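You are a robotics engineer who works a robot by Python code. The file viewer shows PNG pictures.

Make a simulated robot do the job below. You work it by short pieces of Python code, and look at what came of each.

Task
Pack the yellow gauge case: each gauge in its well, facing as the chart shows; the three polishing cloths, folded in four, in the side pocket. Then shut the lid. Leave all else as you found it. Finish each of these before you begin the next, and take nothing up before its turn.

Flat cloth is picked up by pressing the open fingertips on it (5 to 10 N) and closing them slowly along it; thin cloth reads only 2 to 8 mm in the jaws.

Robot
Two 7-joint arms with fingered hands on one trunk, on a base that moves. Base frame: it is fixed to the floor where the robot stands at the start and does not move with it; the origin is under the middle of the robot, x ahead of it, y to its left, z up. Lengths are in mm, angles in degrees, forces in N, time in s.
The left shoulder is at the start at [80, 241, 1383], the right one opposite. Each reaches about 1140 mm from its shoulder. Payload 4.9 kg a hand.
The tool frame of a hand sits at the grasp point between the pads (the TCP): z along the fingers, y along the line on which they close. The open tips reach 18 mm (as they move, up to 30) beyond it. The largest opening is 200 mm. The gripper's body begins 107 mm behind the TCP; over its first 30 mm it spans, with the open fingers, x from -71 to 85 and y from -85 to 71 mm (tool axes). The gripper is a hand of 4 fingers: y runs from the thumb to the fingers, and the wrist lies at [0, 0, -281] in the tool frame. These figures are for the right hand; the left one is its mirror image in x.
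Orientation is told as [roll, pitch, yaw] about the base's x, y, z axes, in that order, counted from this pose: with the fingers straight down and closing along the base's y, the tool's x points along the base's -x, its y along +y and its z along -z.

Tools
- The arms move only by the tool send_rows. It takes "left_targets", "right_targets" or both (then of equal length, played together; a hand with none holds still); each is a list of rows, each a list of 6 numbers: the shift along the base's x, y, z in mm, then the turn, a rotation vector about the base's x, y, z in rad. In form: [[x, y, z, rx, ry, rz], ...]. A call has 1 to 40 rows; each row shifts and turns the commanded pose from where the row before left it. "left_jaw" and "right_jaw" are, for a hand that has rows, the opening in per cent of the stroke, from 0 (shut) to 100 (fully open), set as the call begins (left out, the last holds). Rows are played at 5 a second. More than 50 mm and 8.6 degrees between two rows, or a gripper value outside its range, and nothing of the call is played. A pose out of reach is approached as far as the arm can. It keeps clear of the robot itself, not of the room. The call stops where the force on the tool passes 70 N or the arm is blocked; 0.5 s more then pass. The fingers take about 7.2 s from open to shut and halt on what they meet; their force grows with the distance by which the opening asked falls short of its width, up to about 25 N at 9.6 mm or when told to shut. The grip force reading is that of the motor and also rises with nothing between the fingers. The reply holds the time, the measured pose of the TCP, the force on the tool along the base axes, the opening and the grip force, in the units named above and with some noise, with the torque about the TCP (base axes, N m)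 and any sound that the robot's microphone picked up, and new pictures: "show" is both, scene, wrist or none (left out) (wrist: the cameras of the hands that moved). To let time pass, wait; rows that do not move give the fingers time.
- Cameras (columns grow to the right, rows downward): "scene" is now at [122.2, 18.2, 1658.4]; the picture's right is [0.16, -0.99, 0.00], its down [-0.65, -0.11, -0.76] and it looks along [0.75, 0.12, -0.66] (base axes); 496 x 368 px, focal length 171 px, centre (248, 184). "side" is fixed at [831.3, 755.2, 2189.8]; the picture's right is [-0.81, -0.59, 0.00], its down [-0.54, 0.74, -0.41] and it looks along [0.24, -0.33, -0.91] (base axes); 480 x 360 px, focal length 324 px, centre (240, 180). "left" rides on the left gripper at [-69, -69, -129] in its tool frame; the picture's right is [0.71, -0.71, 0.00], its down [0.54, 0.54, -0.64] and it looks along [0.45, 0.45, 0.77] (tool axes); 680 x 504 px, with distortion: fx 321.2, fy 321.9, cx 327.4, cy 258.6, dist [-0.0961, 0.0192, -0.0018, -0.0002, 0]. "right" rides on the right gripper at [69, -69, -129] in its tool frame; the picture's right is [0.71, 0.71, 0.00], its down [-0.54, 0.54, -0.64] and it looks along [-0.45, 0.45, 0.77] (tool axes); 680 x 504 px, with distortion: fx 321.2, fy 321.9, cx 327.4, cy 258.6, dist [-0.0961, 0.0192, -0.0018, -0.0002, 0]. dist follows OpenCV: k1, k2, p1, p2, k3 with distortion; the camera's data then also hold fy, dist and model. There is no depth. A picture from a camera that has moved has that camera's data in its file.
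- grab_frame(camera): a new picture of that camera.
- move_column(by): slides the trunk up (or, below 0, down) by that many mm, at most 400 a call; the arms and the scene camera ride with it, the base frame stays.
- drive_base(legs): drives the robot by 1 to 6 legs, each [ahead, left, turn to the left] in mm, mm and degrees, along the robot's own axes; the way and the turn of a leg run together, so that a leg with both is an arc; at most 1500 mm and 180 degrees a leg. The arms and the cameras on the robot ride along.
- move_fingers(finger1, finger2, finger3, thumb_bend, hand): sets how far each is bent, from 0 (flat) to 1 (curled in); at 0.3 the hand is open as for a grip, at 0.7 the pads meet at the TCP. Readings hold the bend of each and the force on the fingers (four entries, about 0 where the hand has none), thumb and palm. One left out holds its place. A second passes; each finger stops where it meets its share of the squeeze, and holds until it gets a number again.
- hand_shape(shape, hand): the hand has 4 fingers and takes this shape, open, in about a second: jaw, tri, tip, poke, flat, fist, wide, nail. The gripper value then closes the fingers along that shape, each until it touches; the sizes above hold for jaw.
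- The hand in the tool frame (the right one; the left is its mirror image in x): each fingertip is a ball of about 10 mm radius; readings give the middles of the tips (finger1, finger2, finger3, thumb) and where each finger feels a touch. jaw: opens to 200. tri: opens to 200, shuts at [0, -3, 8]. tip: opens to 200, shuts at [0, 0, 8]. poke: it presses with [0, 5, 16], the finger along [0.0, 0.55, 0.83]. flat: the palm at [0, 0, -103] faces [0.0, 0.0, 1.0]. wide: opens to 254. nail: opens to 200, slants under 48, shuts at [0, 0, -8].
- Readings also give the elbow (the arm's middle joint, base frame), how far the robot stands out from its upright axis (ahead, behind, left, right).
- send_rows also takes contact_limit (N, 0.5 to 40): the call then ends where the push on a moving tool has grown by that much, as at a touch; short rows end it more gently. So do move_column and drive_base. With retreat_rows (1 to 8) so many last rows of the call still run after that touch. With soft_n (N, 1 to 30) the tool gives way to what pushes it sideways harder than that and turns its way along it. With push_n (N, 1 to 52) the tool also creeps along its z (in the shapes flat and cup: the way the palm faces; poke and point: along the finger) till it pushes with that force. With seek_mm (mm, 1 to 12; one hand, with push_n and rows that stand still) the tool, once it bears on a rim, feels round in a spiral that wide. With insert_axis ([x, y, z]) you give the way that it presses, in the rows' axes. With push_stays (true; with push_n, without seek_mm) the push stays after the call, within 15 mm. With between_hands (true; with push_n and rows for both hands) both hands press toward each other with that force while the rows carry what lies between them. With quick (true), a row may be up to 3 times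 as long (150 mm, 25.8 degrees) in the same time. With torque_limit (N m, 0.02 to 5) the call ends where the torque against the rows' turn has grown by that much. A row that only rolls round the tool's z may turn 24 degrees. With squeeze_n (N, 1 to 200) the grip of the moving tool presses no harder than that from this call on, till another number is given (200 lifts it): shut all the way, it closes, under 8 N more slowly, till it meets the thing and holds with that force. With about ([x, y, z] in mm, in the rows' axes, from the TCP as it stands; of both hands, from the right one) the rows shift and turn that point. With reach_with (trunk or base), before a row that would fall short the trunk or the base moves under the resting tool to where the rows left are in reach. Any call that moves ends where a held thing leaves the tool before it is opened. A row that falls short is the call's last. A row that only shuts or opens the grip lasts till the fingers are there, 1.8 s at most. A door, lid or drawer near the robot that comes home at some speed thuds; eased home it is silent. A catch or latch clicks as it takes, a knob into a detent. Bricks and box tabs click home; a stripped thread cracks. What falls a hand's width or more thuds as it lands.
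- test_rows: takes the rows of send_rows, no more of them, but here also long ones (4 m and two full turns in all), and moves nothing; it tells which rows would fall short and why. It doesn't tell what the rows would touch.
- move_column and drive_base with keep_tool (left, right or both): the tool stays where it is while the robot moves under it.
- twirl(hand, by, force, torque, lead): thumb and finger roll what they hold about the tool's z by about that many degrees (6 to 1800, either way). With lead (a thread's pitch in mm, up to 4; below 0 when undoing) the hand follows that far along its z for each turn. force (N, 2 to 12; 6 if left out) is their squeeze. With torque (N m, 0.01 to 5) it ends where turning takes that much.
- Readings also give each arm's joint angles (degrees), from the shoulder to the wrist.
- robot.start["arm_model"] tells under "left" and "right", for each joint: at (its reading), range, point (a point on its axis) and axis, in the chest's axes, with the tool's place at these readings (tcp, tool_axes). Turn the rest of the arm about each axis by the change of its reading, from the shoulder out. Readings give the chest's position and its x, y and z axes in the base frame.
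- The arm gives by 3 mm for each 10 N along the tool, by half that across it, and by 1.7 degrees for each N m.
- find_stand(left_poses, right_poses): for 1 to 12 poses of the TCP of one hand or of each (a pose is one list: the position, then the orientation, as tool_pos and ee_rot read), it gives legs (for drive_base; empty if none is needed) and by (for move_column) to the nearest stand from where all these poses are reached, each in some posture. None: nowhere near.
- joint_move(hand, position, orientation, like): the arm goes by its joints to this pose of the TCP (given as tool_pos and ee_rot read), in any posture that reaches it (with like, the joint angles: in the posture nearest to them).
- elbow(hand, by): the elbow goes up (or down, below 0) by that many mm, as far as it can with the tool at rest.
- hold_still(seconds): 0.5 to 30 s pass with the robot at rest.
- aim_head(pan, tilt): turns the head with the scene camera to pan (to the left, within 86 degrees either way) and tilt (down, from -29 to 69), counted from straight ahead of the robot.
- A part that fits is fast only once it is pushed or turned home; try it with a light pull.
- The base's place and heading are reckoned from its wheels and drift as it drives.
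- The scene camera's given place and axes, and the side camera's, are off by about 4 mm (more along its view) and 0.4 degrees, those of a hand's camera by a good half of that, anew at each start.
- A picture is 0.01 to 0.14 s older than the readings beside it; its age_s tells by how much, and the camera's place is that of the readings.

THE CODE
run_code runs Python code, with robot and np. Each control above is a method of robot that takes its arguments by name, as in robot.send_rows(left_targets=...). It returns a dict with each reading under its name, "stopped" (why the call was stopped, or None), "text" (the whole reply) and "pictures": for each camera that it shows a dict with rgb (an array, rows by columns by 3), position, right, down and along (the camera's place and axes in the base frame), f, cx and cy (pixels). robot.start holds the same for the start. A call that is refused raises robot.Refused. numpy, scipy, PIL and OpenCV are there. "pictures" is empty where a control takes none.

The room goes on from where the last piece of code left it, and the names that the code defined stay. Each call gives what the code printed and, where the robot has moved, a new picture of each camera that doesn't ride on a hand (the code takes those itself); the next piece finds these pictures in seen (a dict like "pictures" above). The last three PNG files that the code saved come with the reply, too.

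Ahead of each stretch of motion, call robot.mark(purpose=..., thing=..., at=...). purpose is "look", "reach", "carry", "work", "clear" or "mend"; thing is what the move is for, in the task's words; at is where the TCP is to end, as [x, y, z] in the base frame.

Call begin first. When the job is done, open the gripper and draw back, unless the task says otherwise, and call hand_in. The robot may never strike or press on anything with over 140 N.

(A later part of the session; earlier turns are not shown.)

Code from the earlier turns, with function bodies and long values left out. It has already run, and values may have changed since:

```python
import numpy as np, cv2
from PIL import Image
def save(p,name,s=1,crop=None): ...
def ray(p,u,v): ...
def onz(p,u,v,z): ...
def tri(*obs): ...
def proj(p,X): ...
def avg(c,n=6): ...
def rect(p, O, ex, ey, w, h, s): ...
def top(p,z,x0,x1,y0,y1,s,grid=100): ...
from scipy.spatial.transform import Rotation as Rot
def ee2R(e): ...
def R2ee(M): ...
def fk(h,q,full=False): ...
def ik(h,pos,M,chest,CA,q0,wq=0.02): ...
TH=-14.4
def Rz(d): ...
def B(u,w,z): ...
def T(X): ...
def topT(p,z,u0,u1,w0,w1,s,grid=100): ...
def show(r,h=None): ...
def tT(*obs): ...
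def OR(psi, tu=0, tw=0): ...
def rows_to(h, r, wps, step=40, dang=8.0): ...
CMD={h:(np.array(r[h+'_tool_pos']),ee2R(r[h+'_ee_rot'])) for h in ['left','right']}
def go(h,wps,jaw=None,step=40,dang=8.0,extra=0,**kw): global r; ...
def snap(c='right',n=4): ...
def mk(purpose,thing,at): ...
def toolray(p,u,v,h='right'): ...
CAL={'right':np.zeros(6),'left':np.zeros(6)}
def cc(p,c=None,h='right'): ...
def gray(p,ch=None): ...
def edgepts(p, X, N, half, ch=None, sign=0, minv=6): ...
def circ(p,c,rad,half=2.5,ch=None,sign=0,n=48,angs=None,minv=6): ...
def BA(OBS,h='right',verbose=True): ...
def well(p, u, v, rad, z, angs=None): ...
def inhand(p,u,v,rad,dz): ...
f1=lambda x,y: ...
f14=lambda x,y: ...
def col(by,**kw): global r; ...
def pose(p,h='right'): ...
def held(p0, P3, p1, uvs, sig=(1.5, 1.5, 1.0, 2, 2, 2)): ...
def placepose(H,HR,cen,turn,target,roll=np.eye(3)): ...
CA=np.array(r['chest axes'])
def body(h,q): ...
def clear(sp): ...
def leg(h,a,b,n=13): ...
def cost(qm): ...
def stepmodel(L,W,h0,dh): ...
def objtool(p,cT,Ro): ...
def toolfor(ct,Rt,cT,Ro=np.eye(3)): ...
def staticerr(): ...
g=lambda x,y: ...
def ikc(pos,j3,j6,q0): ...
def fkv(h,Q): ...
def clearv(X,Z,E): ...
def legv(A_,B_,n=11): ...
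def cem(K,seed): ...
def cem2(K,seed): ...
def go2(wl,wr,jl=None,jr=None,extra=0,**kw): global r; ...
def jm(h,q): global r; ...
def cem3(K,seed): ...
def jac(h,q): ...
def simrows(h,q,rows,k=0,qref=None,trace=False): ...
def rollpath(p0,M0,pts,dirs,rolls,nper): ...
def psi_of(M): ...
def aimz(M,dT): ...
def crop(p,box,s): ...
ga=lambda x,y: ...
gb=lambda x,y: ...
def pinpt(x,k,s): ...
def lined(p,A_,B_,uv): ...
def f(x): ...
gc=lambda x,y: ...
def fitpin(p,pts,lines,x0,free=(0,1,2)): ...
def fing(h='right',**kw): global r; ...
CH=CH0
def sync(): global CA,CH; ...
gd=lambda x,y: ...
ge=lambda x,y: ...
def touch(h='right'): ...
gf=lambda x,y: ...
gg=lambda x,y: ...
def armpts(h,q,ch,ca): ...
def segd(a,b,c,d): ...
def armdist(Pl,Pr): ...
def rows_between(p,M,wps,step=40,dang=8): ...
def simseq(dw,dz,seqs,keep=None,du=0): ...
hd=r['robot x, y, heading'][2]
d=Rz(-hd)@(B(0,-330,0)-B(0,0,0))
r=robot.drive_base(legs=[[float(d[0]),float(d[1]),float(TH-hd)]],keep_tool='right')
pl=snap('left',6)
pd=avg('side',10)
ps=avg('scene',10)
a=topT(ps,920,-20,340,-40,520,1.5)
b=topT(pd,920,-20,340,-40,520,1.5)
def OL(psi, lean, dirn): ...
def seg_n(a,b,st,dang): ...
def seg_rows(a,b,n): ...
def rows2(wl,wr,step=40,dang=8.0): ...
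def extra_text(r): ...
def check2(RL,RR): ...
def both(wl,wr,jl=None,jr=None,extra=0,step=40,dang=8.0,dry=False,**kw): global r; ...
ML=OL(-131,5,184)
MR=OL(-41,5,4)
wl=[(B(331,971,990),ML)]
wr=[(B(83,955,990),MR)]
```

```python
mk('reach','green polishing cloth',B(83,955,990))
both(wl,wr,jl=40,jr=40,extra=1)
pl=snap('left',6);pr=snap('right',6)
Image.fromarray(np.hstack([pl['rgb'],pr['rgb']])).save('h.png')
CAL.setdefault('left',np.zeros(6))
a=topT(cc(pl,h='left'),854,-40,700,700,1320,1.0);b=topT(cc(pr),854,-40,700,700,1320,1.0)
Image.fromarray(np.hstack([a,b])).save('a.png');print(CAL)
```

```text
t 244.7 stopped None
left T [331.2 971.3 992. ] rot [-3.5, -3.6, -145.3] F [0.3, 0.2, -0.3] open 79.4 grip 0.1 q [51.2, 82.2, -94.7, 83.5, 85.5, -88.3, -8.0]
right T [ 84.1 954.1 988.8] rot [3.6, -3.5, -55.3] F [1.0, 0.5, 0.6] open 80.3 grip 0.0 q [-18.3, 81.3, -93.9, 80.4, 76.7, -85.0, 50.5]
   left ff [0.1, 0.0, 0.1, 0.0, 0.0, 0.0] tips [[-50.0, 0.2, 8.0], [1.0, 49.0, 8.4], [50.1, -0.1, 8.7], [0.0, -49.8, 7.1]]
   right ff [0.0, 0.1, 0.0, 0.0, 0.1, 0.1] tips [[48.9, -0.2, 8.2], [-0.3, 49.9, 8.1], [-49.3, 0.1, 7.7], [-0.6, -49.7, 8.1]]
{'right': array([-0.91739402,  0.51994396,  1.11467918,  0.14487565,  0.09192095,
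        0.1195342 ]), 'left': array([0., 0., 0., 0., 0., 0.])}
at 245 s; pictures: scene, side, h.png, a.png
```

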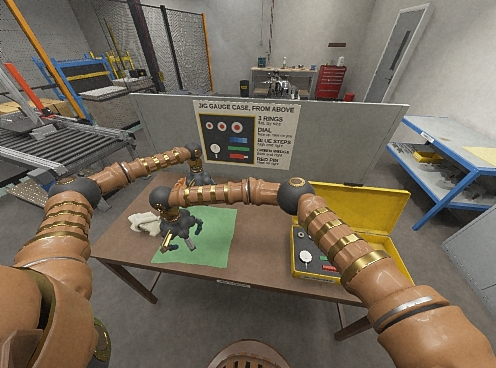

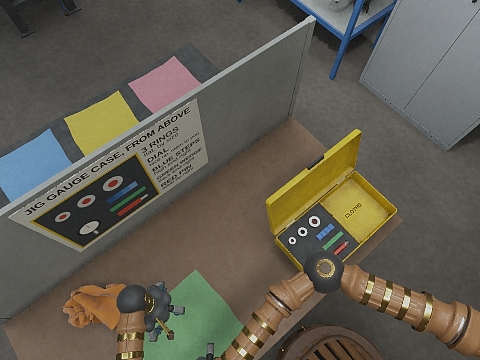

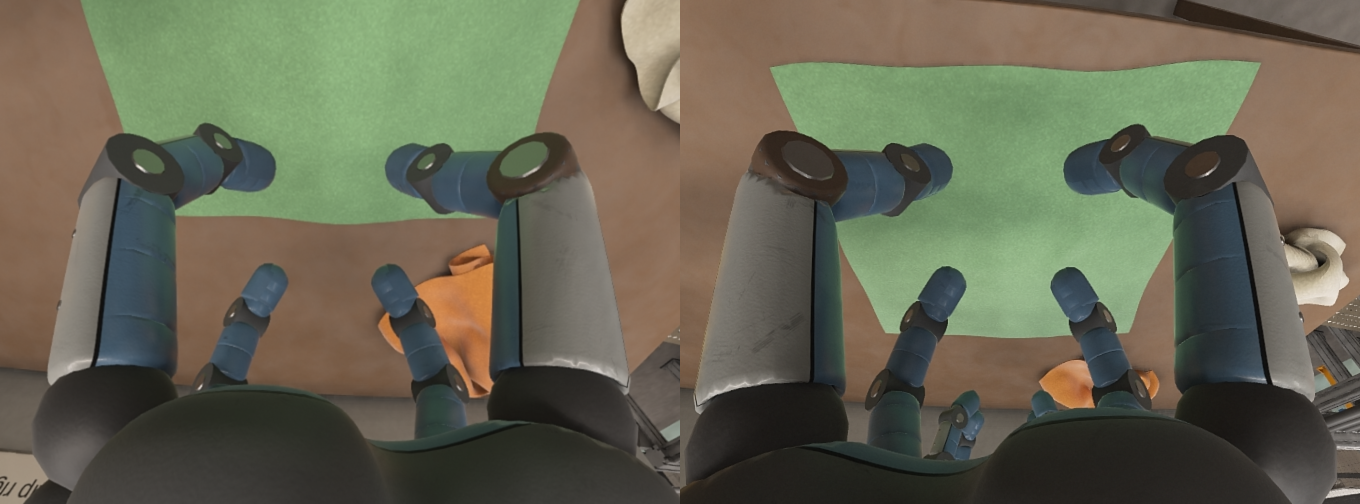

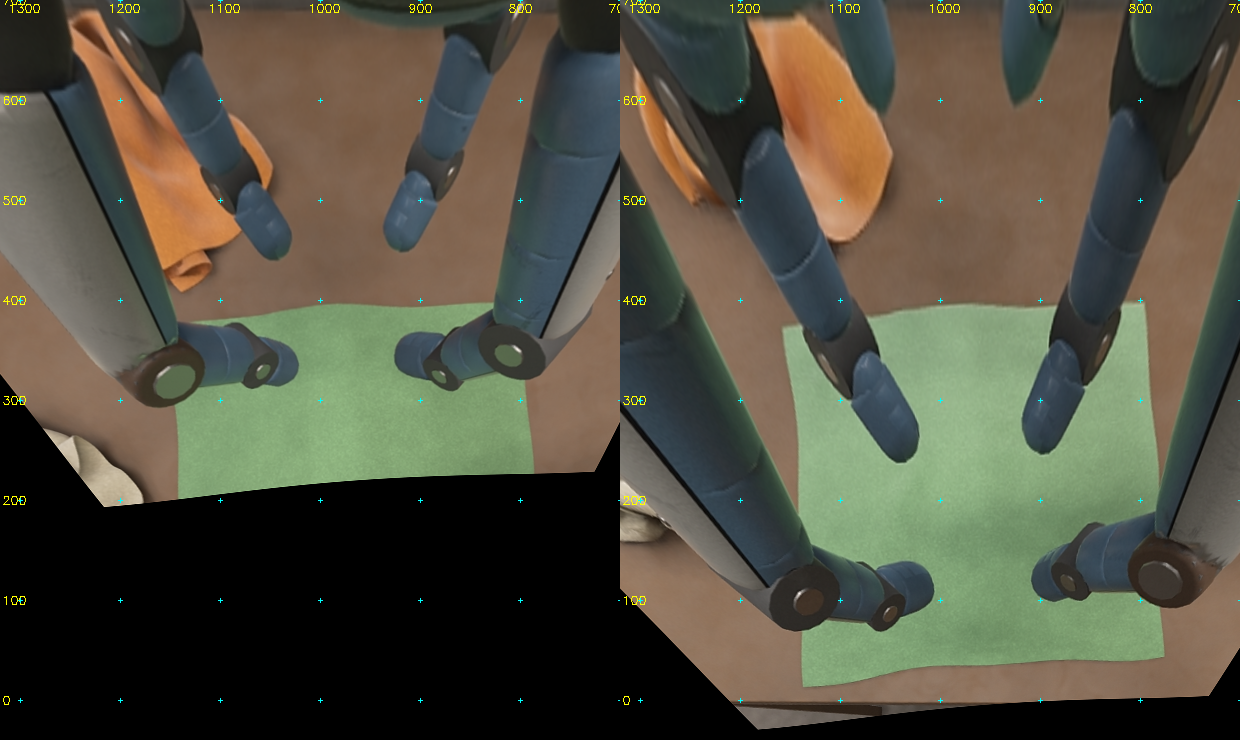

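```python
ML=OL(-131.7,5,183.3);MR=OL(-41.7,5,3.3)
mk('reach','green polishing cloth',B(91,960,874))
both([(B(340,974,900),ML),(B(340,974,878),ML,12)],[(B(91,960,900),MR),(B(91,960,880),MR,12)],step=32)
both([CMD['left']],[CMD['right']],extra=3,push_n=8)
pl=snap('left',4);pr=snap('right',4)
Image.fromarray(np.hstack([pl['rgb'],pr['rgb']])).save('h.png')
```

```text
t 246.2 stopped None
left T [339.8 974.  879.1] rot [-3.5, -3.7, -145.8] F [0.2, 1.0, 0.4] open 79.4 grip 0.0 q [48.4, 75.2, -99.6, 75.2, 80.5, -81.2, -12.3]
right T [ 92.2 959.4 879.2] rot [3.5, -3.5, -55.8] F [0.9, -0.1, 0.6] open 80.3 grip 0.0 q [-21.0, 74.5, -98.2, 71.9, 72.1, -77.7, 47.7]
   left ff [0.1, 0.1, 0.1, 0.0, 0.0, 0.0] tips [[-50.0, 0.2, 8.0], [1.0, 49.0, 8.4], [50.1, -0.1, 8.7], [0.0, -49.8, 7.1]]
   right ff [0.0, 0.1, 0.1, 0.0, 0.0, 0.0] tips [[48.9, -0.2, 8.2], [-0.3, 49.9, 8.1], [-49.3, 0.1, 7.7], [-0.6, -49.7, 8.1]]
t 247.5 stopped None
left T [339.7 974.  872.2] rot [-3.1, -3.3, -145.7] F [1.5, 0.7, 7.4] open 79.5 grip 0.1 q [48.4, 74.5, -99.8, 74.9, 79.7, -80.4, -12.4]
right T [ 92.7 959.6 871.9] rot [3.1, -3.3, -56.3] F [1.2, -1.9, 9.5] open 80.8 grip 0.2 q [-21.5, 73.7, -97.9, 70.3, 72.2, -77.5, 47.0]
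   left ff [0.1, 0.0, 1.9, 0.0, 0.0, 0.1] tips [[-50.0, 0.2, 8.0], [1.0, 49.0, 8.4], [49.6, 0.4, 7.6], [0.0, -49.8, 7.1]]
   right ff [0.0, 0.1, 0.1, 0.0, 3.7, 0.1] tips [[48.9, -0.2, 8.2], [-0.3, 49.9, 8.1], [-49.3, 0.1, 7.7], [-0.6, -49.7, 8.1]]
at 247 s; pictures: scene, side, h.png
```

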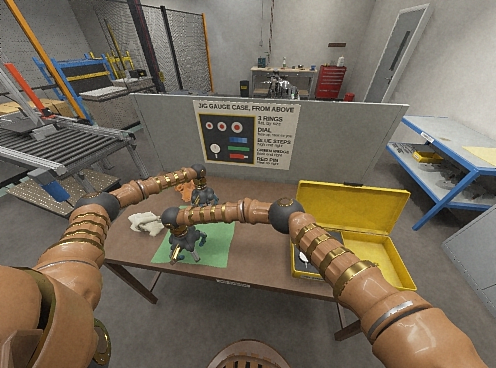

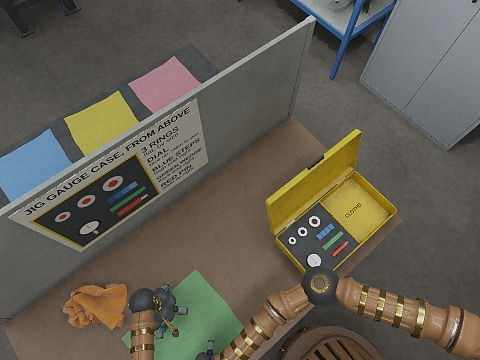

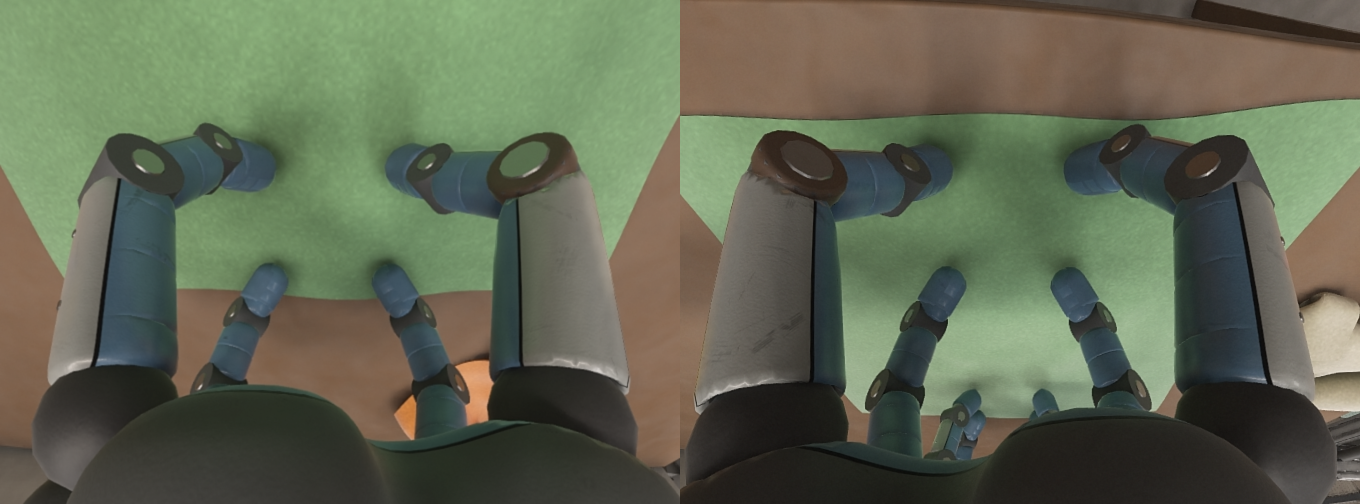

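```python
print(r['text'])
def tipsT(h):
    M=ee2R(r[h+'_ee_rot']);p=np.array(r[h+'_tool_pos'])
    return np.array([T(p+M@np.array(t)) for t in r[h+'_fingertips']]).round(1)
print(tipsT('left'));print(tipsT('right'))
```

```text
t: 247.5
left_tool_pos: [1076.2, 863.9, 872.2]
left_ee_rot: [-3.1, -3.3, -145.7]
left_ft_force: [1.5, 0.7, 7.4]
left_mean force: [1.17, 0.7, 3.27]
left_wrist_torque: [-0.3, 0.05, 0.03]
left_opening: 79.5
left_grip_force: 0.1
left_shape: jaw
left_bend: [0.54, 0.54, 0.54, 0.54]
left_finger forces: [0.1, 0.0, 1.9, 0.0, 0.0, 0.1]
left_fingertips: [[-50.0, 0.2, 8.0], [1.0, 49.0, 8.4], [49.6, 0.4, 7.6], [0.0, -49.8, 7.1]]
left_touch: [-, -, [48.0, 4.7, 19.5], -]
left_joint angles: [48.4, 74.5, -99.8, 74.9, 79.7, -80.4, -12.4]
left_elbow: [777.0, 1107.0, 1259.0]
right_tool_pos: [833.4, 911.4, 871.9]
right_ee_rot: [3.1, -3.3, -56.3]
right_ft_force: [1.2, -1.9, 9.5]
right_mean force: [0.7, -0.98, 4.12]
right_wrist_torque: [0.17, 0.61, 0.33]
right_opening: 80.8
right_grip_force: 0.2
right_shape: jaw
right_bend: [0.54, 0.54, 0.54, 0.54]
right_finger forces: [0.0, 0.1, 0.1, 0.0, 3.7, 0.1]
right_fingertips: [[48.9, -0.2, 8.2], [-0.3, 49.9, 8.1], [-49.3, 0.1, 7.7], [-0.6, -49.7, 8.1]]
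right_touch: [-, -, -, [5.7, -52.6, 18.7]]
right_joint angles: [-21.5, 73.7, -97.9, 70.3, 72.2, -77.5, 47.0]
right_elbow: [696.0, 527.0, 1254.0]
left joints allow a turn about the tool's z of: [150.0, -190.0]
right joints allow a turn about the tool's z of: [130.0, -220.0]
trunk travel left (down, up): [-402.0, 438.0]
robot x, y, heading: [261.9, 692.9, -14.4]
stands out: [830.0, 300.0, 620.0, 340.0]
chest position: [265.6, 690.6, 1384.7]
chest axes: [[0.9677, -0.252, -0.004], [0.252, 0.9677, -0.0023], [0.0044, 0.0013, 1.0]]
head pan, tilt: [9.4, 40.6]
[[ 306.2  936.3  867.1]
 [ 376.3  942.2  861.1]
 [ 372.  1010.8  861.7]
 [ 301.8 1006.9  867.8]]
[[ 56.8 992.1 860.9]
 [126.7 996.6 866.5]
 [130.  926.8 867.1]
 [ 60.7 922.2 861.2]]
at 247 s; pictures: none, as the robot has not moved
```

```python
mk('work','green polishing cloth',B(75,959,870))
dv=Rz(TH)@np.array([np.cos(np.radians(3.3)),np.sin(np.radians(3.3)),0])
pL,pR=CMD['left'][0],CMD['right'][0]
both([(pL+dv*16+[0,0,-2],CMD['left'][1],1.4)],[(pR-dv*16+[0,0,-2],CMD['right'][1])],jl=0,jr=0,extra=5,push_n=8)
print(r['left_touch'],r['right_touch'])
pl=snap('left',4);pr=snap('right',4)
Image.fromarray(np.hstack([pl['rgb'],pr['rgb']])).save('h.png')
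```

```text
t 251.1 stopped None
left T [354.8 974.9 870.9] rot [-3.5, -3.7, -145.8] F [-1.5, 0.2, 7.7] open 0.0 grip 24.9 q [46.0, 74.3, -98.8, 70.4, 80.3, -80.9, -14.8]
right T [ 77.  960.1 872.4] rot [3.7, -3.5, -56.3] F [2.6, -0.5, 8.8] open 1.8 grip 25.4 q [-21.3, 73.4, -98.0, 73.0, 70.8, -77.9, 49.7]
   left ff [0.1, 0.0, 0.0, 0.0, 0.1, 0.0] tips [[-13.8, 4.2, 9.4], [-1.3, 11.8, 8.3], [10.7, -0.9, 8.2], [0.3, -8.8, 9.4]]
   right ff [0.0, 0.1, 0.0, 0.1, 0.0, 0.0] tips [[14.0, 4.2, 7.9], [-0.2, 10.5, 9.7], [-10.1, -2.2, 8.7], [0.4, -9.1, 7.8]]
Traceback (most recent call last):
  File "code119", line 5, in <module>
    print(r['left_touch'],r['right_touch'])
          ~^^^^^^^^^^^^^^
KeyError: 'left_touch'
at 251 s; pictures: scene, side
```

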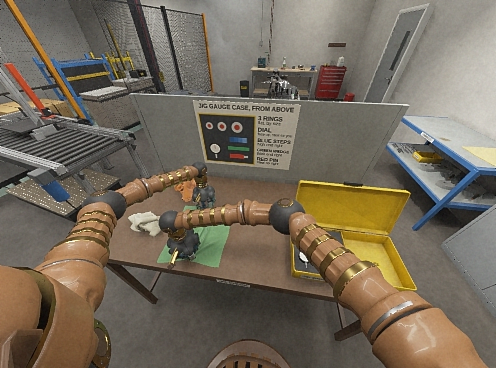

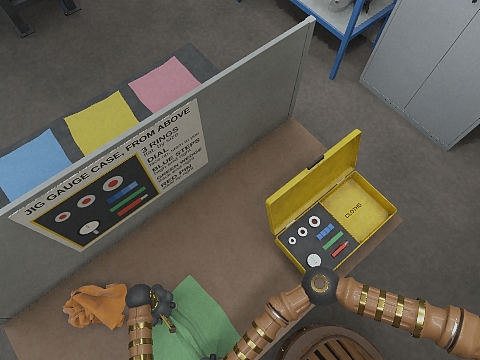

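```python
def hands(n=4,name='h.png',s=1):
    global pl,pr
    pl=snap('left',n);pr=snap('right',n)
    im=Image.fromarray(np.hstack([pl['rgb'],pr['rgb']]))
    if s!=1: im=im.resize((int(im.width*s),int(im.height*s)),Image.LANCZOS)
    im.save(name)
hands()
Image.fromarray(np.hstack([crop(pl,(220,120,440,320),3),crop(pr,(220,120,440,320),3)])).save('a.png')
```

```text
at 251 s; pictures: h.png, a.png
```

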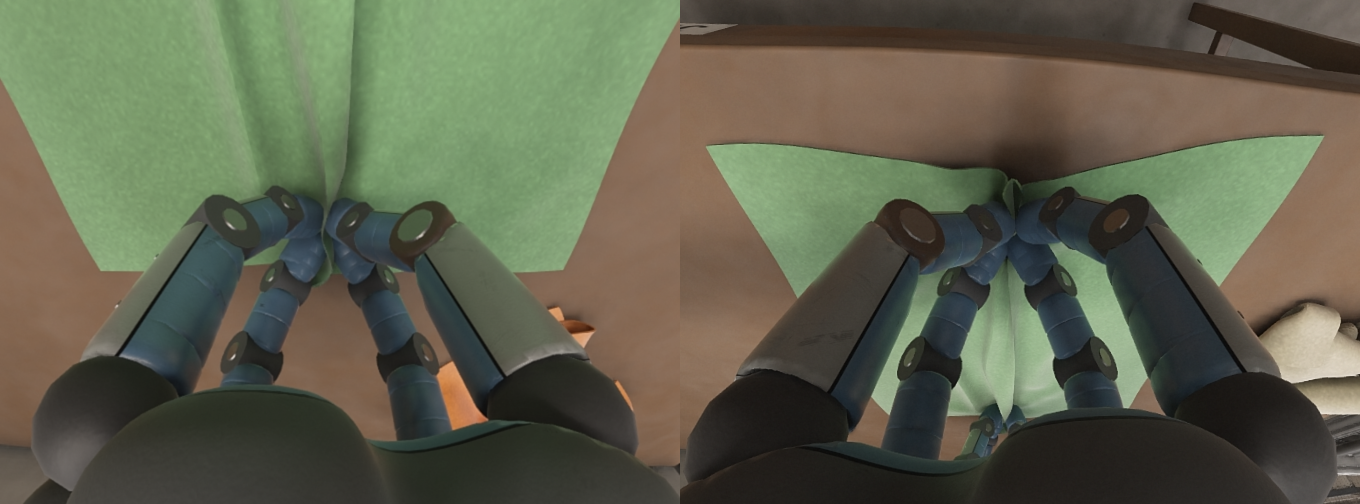

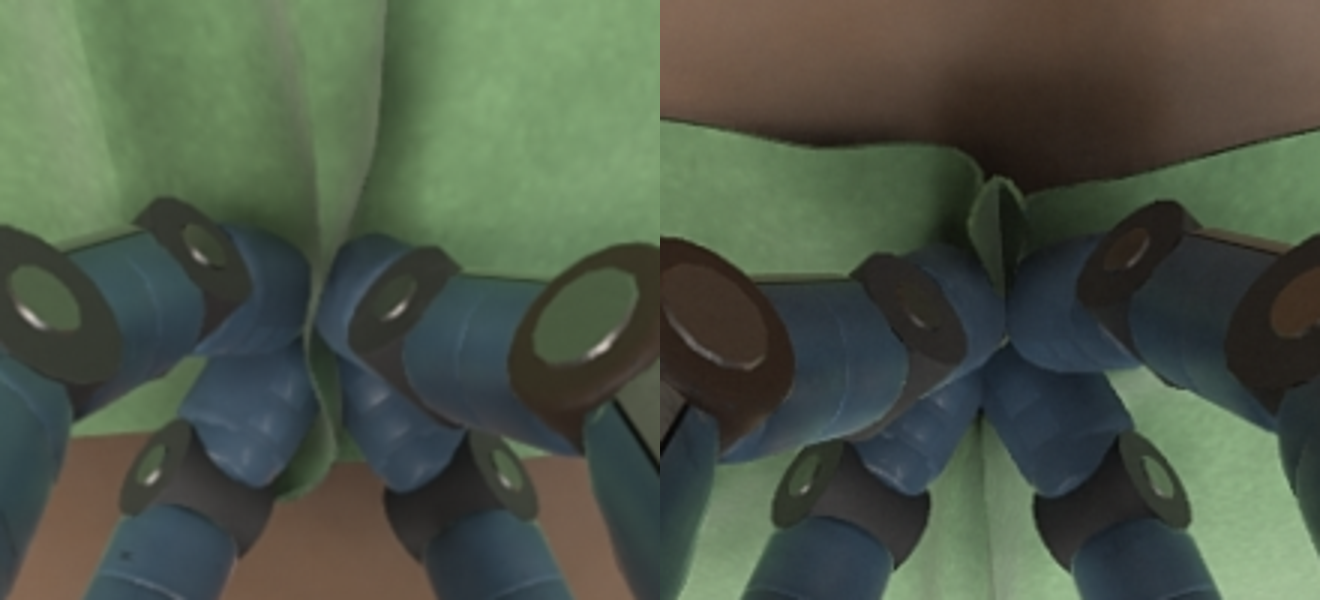

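```python
mk('work','green polishing cloth',B(72,930,1055))
both([(B(356,974,885),ML,8),(B(358,970,945),ML,22)],[(B(76,960,885),MR),(B(74,956,945),MR)])
hands()
```

```text
t 252.7 stopped None
left T [357.6 969.3 941.5] rot [-3.5, -3.7, -146.3] F [-1.6, -0.1, -0.6] open 0.0 grip 24.6 q [47.1, 78.8, -95.9, 75.3, 83.2, -85.6, -12.6]
right T [ 74.3 954.8 940.8] rot [3.5, -3.5, -56.3] F [3.0, -1.0, -0.8] open 1.6 grip 24.6 q [-19.2, 77.9, -95.6, 79.1, 73.7, -82.9, 52.0]
   left ff [0.1, 0.1, 0.0, 0.1, 0.0, 0.0] tips [[-13.8, 4.2, 9.4], [-1.3, 11.8, 8.3], [11.1, -2.6, 6.7], [0.3, -8.8, 9.4]]
   right ff [0.1, 0.1, 0.0, 0.0, 0.0, 0.0] tips [[13.2, 5.1, 8.1], [1.0, 11.6, 8.7], [-10.6, -1.3, 9.5], [-0.2, -8.6, 7.0]]
at 253 s; pictures: scene, side, h.png
```

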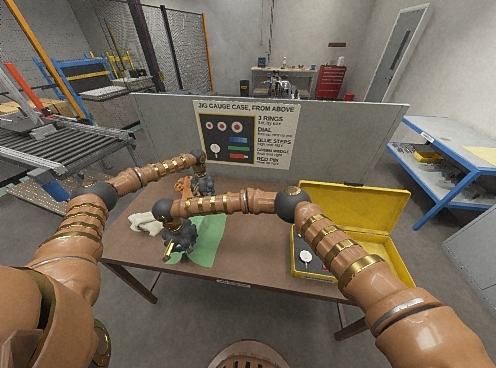

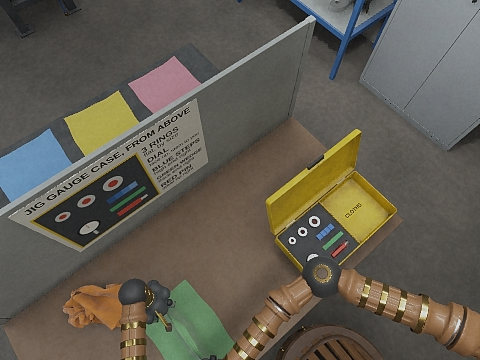

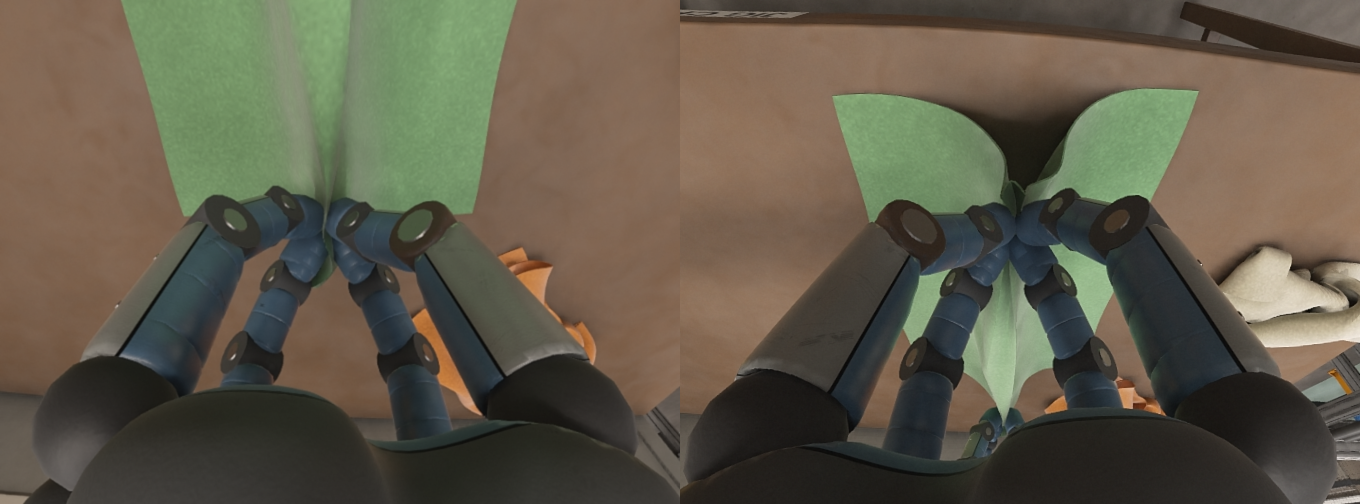

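```python
ML=OL(-135,5,180);MR=OL(-45,5,0)
both([(B(360,945,1050),ML,25)],[(B(73,945,1050),MR)],extra=1)
hands()
save(avg('scene',4),'scene.png',3,(100,120,320,320))
```

```text
t 254.4 stopped None
left T [ 359.   945.1 1045.5] rot [-3.4, -3.6, -149.3] F [-3.2, 1.5, -2.1] open 0.0 grip 25.1 q [46.6, 85.2, -90.9, 80.0, 88.0, -92.1, -11.3]
right T [  73.5  944.6 1046.5] rot [3.5, -3.4, -59.2] F [2.3, 0.2, -2.9] open 1.6 grip 25.0 q [-16.9, 84.3, -90.2, 84.9, 79.2, -90.0, 56.4]
   left ff [0.0, 0.0, 0.1, 0.1, 0.0, 0.1] tips [[-13.8, 4.2, 9.4], [-1.3, 11.8, 8.3], [11.1, -2.6, 6.7], [0.3, -8.8, 9.4]]
   right ff [0.2, 0.0, 0.0, 0.0, 0.1, 0.0] tips [[13.2, 5.1, 8.1], [1.0, 11.6, 8.7], [-10.5, 0.1, 9.4], [-0.2, -8.6, 7.0]]
at 256 s; pictures: scene, side, h.png, scene.png
```

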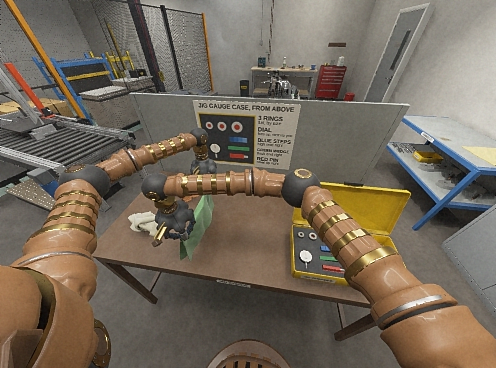

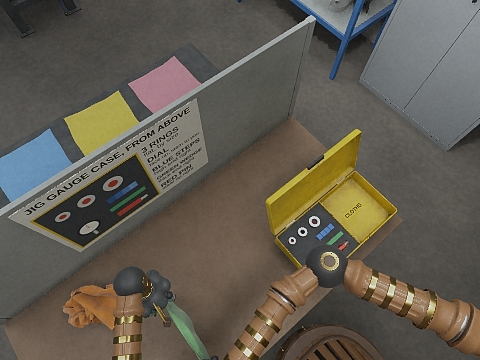

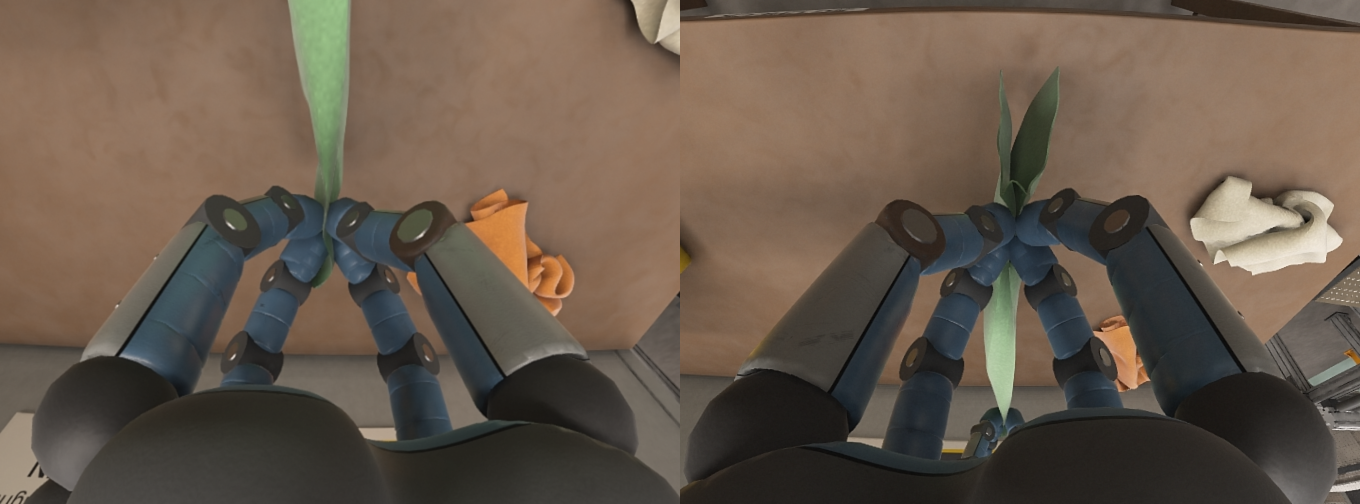

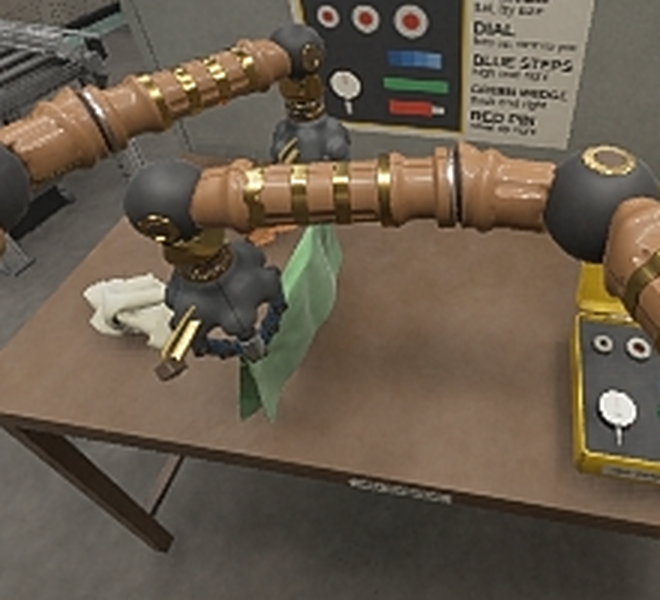

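```python
def OT(psi,tu,tw): return OR(psi,tu,tw)
wl=[(B(360,895,1030),OR(-135,-5,5)),(B(360,740,935),OR(-135,-5,22)),(B(360,665,897),OR(-135,-5,28)),(B(360,640,892),OR(-135,-5,28))]
wr=[(B(73,895,1030),OR(-45,5,5)),(B(73,740,935),OR(-45,5,22)),(B(73,665,897),OR(-45,5,28)),(B(73,640,892),OR(-45,5,28))]
both(wl,wr,step=28,dry=True)
mk('work','green polishing cloth',B(73,640,892))
both(wl,wr,step=28)
hands()
pd=avg('side',6);Image.fromarray(topT(pd,853,-50,500,480,1100,1.5)).save('a.png')
```

```text
rows 14 min d 176 end L [  -1.   77. -104.   49.   76.  -96.    9.] R [  44.   70. -115.  126.   54.  -54.   45.] J4 range 49.0 81.0 91.0 126.0
every row is in reach
left fingertips at the last pose, as now bent (base frame): [[1002.0, 529.0, 874.0], [1016.0, 529.0, 875.0], [1021.0, 544.0, 885.0], [1008.0, 545.0, 883.0]]
right fingertips at the last pose, as now bent (base frame): [[733.0, 621.0, 887.0], [745.0, 615.0, 885.0], [742.0, 601.0, 877.0], [729.0, 605.0, 878.0]]
t 259.0 stopped None
left T [360.3 642.  887.8] rot [-23.9, 15.8, -152.5] F [-5.4, 1.9, -0.6] open 0.0 grip 25.3 q [-1.4, 77.0, -104.2, 48.6, 76.3, -96.1, 8.6]
right T [ 72.4 640.  888.5] rot [24.0, 15.9, -55.8] F [3.6, -1.3, -0.1] open 1.6 grip 25.1 q [43.8, 69.3, -115.4, 125.2, 53.5, -54.6, 44.6]
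   left ff [0.0, 0.0, 0.0, 0.0, 0.1, 0.0] tips [[-13.6, 3.2, 9.1], [-1.3, 11.8, 8.3], [11.1, -2.6, 6.7], [0.3, -8.8, 9.4]]
   right ff [0.1, 0.0, 0.0, 0.0, 0.0, 0.0] tips [[13.2, 5.1, 8.1], [-0.4, 10.7, 8.8], [-9.5, 1.3, 7.6], [-0.2, -8.6, 7.0]]
   ['the left wrist leant on something, up to 13 N']
at 259 s; pictures: scene, side, h.png, a.png
```

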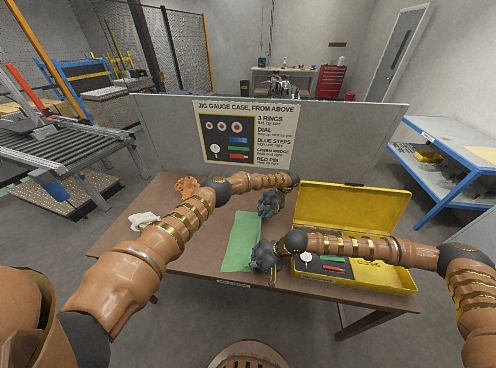

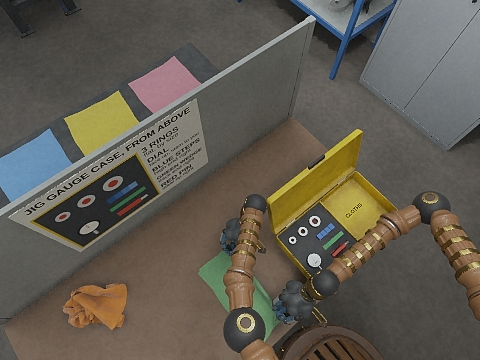

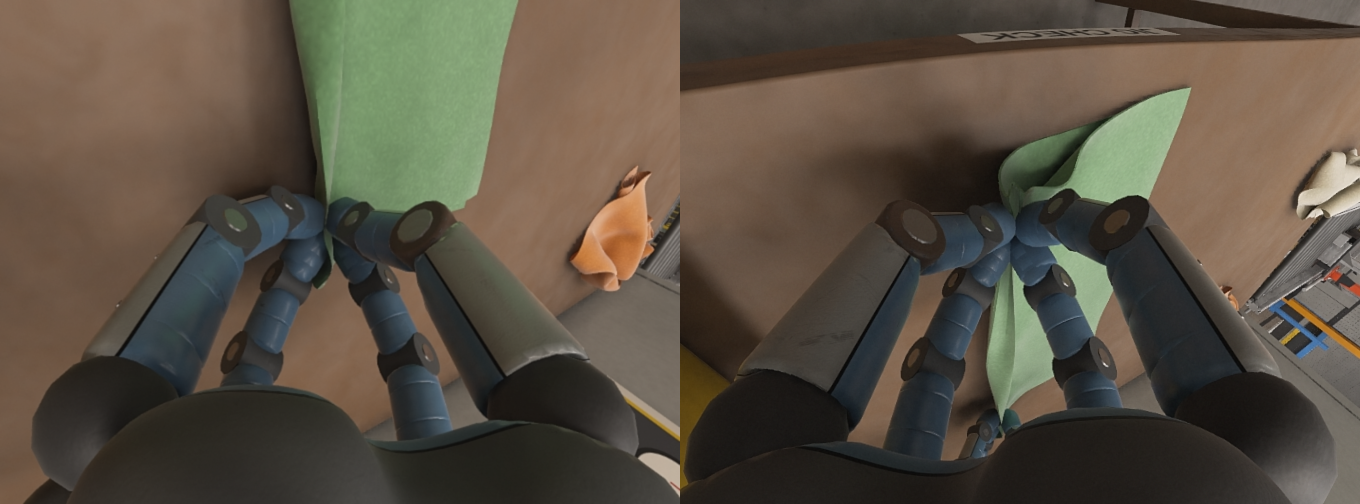

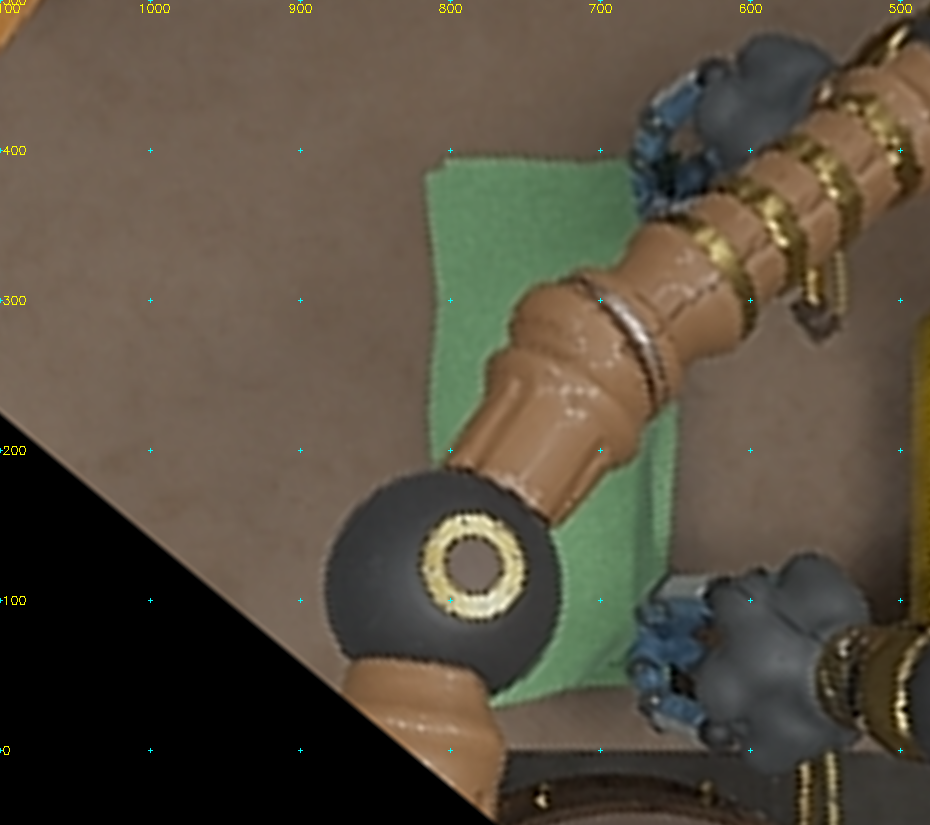

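```python
print(armpts('left',r['left_joint angles'],CH,CA).round(0))
pd2=avg('side',10)
Image.fromarray(np.hstack([crop(seen_old,(230,110,410,300),4) if 'seen_old' in globals() else crop(pd2,(230,110,410,300),4),crop(avg('scene',6),(250,150,430,340),4)])).save('a.png')
Image.fromarray(topT(pd2,920,-20,420,-40,620,1.5)).save('b.png')
```

```text
[[-328.  840. 1385.]
 [ 104.  788. 1275.]
 [ 377.  507. 1139.]
 [ 363.  591.  980.]]
at 259 s; pictures: a.png, b.png
```

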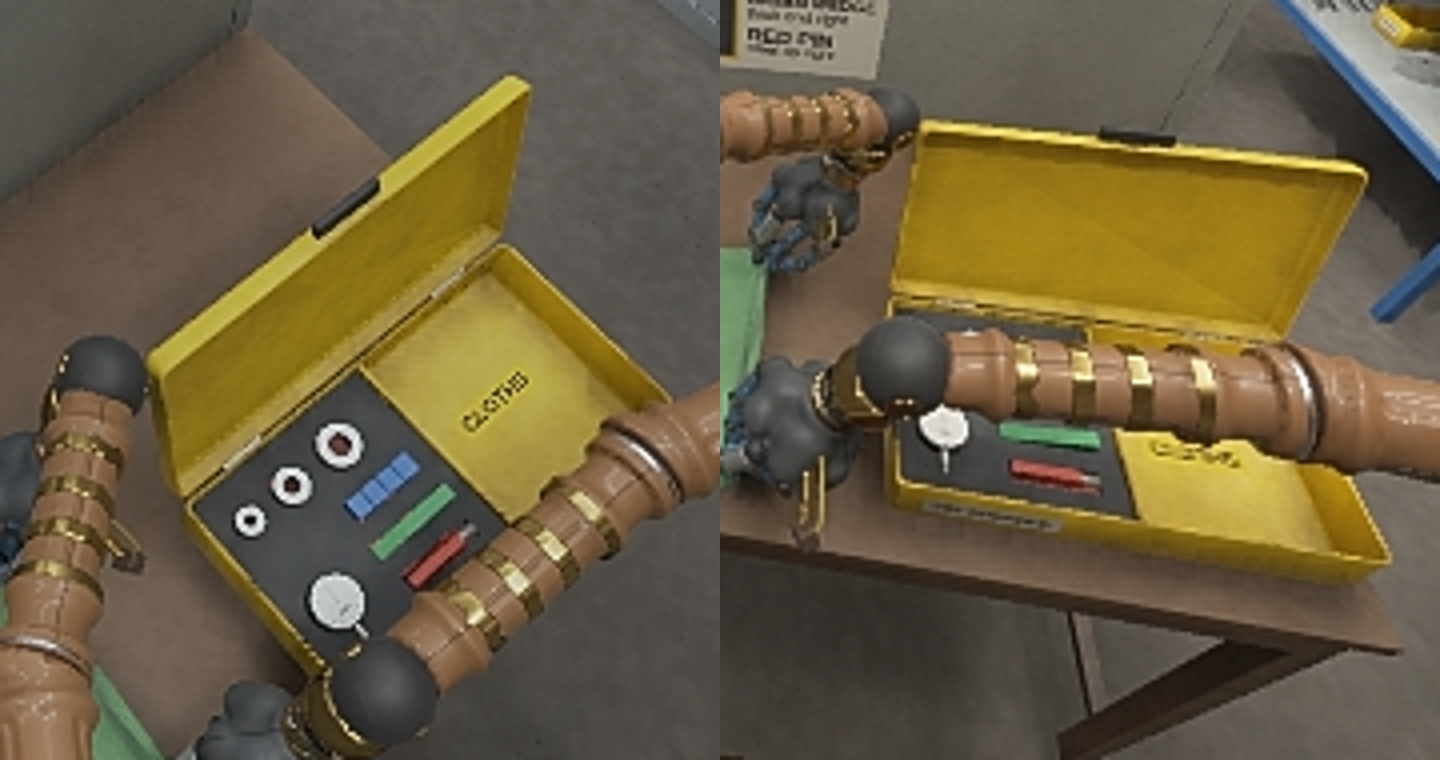

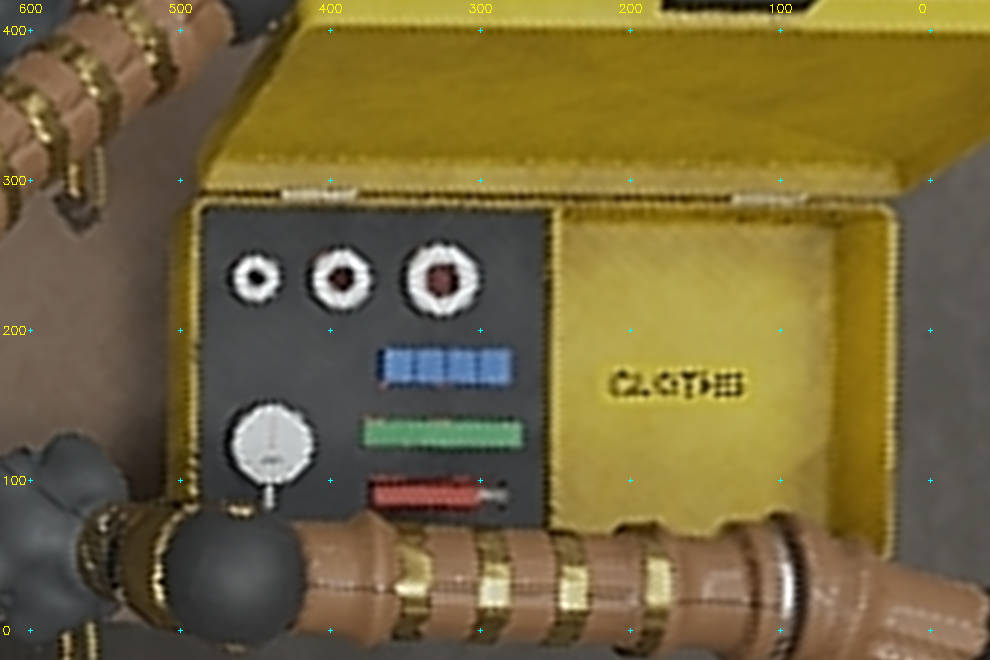

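```python
LIDP=np.array([[u,w,z] for w in np.linspace(12,478,24) for u,z in [(290,925),(303,975),(318,1020),(335,1075),(350,1125),(360,1155),(385,1150)]],float)
def lid_clear(h,q):
    P=armpts(h,q,CH,CA);best=1e9
    X,A,_=fk(h,q,True);tcp=T(CH+CA.T@X)
    segs=[(P[0],P[1],65),(P[1],P[2],48),(P[2],P[3],42),(P[3]+(P[2]-P[3])*0.25,P[3]+(tcp-P[3])*0.4,72)]
    for a,b,rad in segs:
        S_=a+(b-a)*np.linspace(0,1,20)[:,None]
        best=min(best,np.linalg.norm(S_[:,None]-LIDP[None],axis=2).min()-rad)
    return best
def check2(RL,RR):
    ql=simrows('left',r['left_joint angles'],RL,trace=True);qr=simrows('right',r['right_joint angles'],RR,trace=True)
    d=[armdist(armpts('left',a,CH,CA),armpts('right',b,CH,CA)) for a,b in zip(ql,qr)]
    print('rows',len(RL),'min d',round(min(d)),'end L',ql[-1].round(0),'R',qr[-1].round(0),'J4 range',ql[:,3].min().round(),ql[:,3].max().round(),qr[:,3].min().round(),qr[:,3].max().round())
    print('lid L',[round(lid_clear('left',a)) for a in ql]);print('lid R',[round(lid_clear('right',a)) for a in qr])
    t=robot.test_rows(left_targets=RL,right_targets=RR)['text'];print([l for l in t.split('\n') if 'fingertips at' not in l])
wl=[(B(360,640,893),OR(-135,-5,20),0.25),(B(355,645,945),OR(-135,-3,10),25),(B(215,860,975),OR(-135,0,-7))]
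wr=[(B(73,640,893),OR(-45,5,24)),(B(78,635,945),OR(-45,3,16)),(B(215,665,975),OR(-45,0,7))]
both(wl,wr,step=38,dry=True)
```

```text
rows 14 min d 184 end L [ 60.  78. -98. 111.  80. -81.   7.] R [  22.   82. -100.  100.   82.  -75.   34.] J4 range 51.0 111.0 100.0 126.0
lid L [-9, -1, 8, 17, 38, 61, 70, 106, 144, 183, 220, 256, 293, 331]
lid R [191, 192, 193, 193, 194, 196, 200, 188, 175, 164, 155, 147, 141, 136]
['every row is in reach']
at 259 s; pictures: scene, side
```

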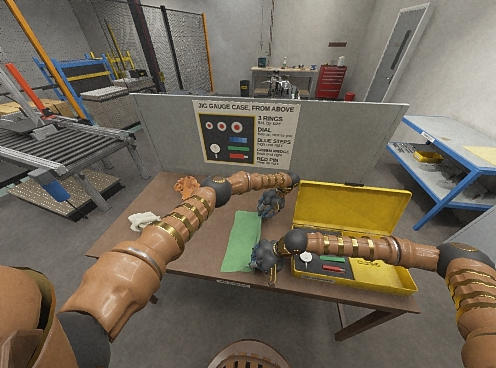

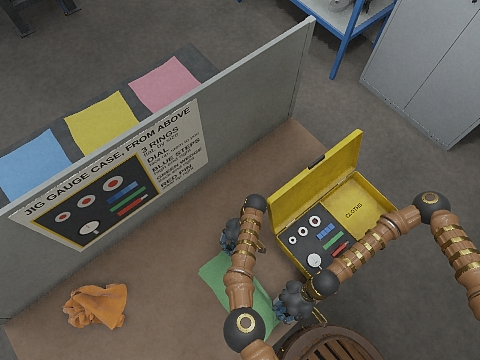

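```python
wl=[(B(360,640,893),OR(-135,-5,20),0.25),(B(355,645,945),OR(-135,-3,10),25),(B(310,780,972),OR(-135,0,0)),(B(215,860,979),OR(-135,0,-7))]
wr=[(B(73,640,893),OR(-45,5,24)),(B(78,635,945),OR(-45,3,16)),(B(140,645,972),OR(-45,0,10)),(B(215,660,979),OR(-45,0,7))]
mk('clear','green polishing cloth',B(215,660,975))
both(wl,wr,jl=40,jr=40,step=38,extra=1)
sync()
hands()
def tops(u0,u1,w0,w1,s,z=854,name='a.png'):
    Image.fromarray(np.hstack([topT(cc(pl,h='left'),z,u0,u1,w0,w1,s,50 if s>1.4 else 100),topT(cc(pr),z,u0,u1,w0,w1,s,50 if s>1.4 else 100)])).save(name)
tops(-20,460,540,900,1.8)
```

```text
t 263.7 stopped None
left T [214.3 859.2 974. ] rot [5.0, -4.8, -149.9] F [1.2, -0.1, -0.4] open 81.9 grip 0.1 q [59.8, 77.8, -97.7, 111.7, 79.6, -81.8, 7.6]
right T [214.6 659.1 974.8] rot [4.7, 4.9, -59.0] F [0.7, -1.3, -0.2] open 80.3 grip 0.1 q [22.0, 82.8, -99.7, 100.8, 82.2, -75.1, 34.3]
   left ff [0.0, 0.0, 0.0, 0.1, 0.0, 0.0] tips [[-49.8, 0.0, 8.2], [0.8, 50.5, 8.0], [49.8, 0.4, 8.0], [0.0, -49.8, 8.6]]
   right ff [0.1, 0.0, 0.0, 0.1, 0.0, 0.0] tips [[50.1, 0.8, 8.2], [-0.6, 49.7, 7.7], [-49.8, 0.6, 8.0], [0.0, -49.9, 8.5]]
   ['the left wrist leant on something, up to 13 N']
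at 264 s; pictures: scene, side, h.png, a.png
```

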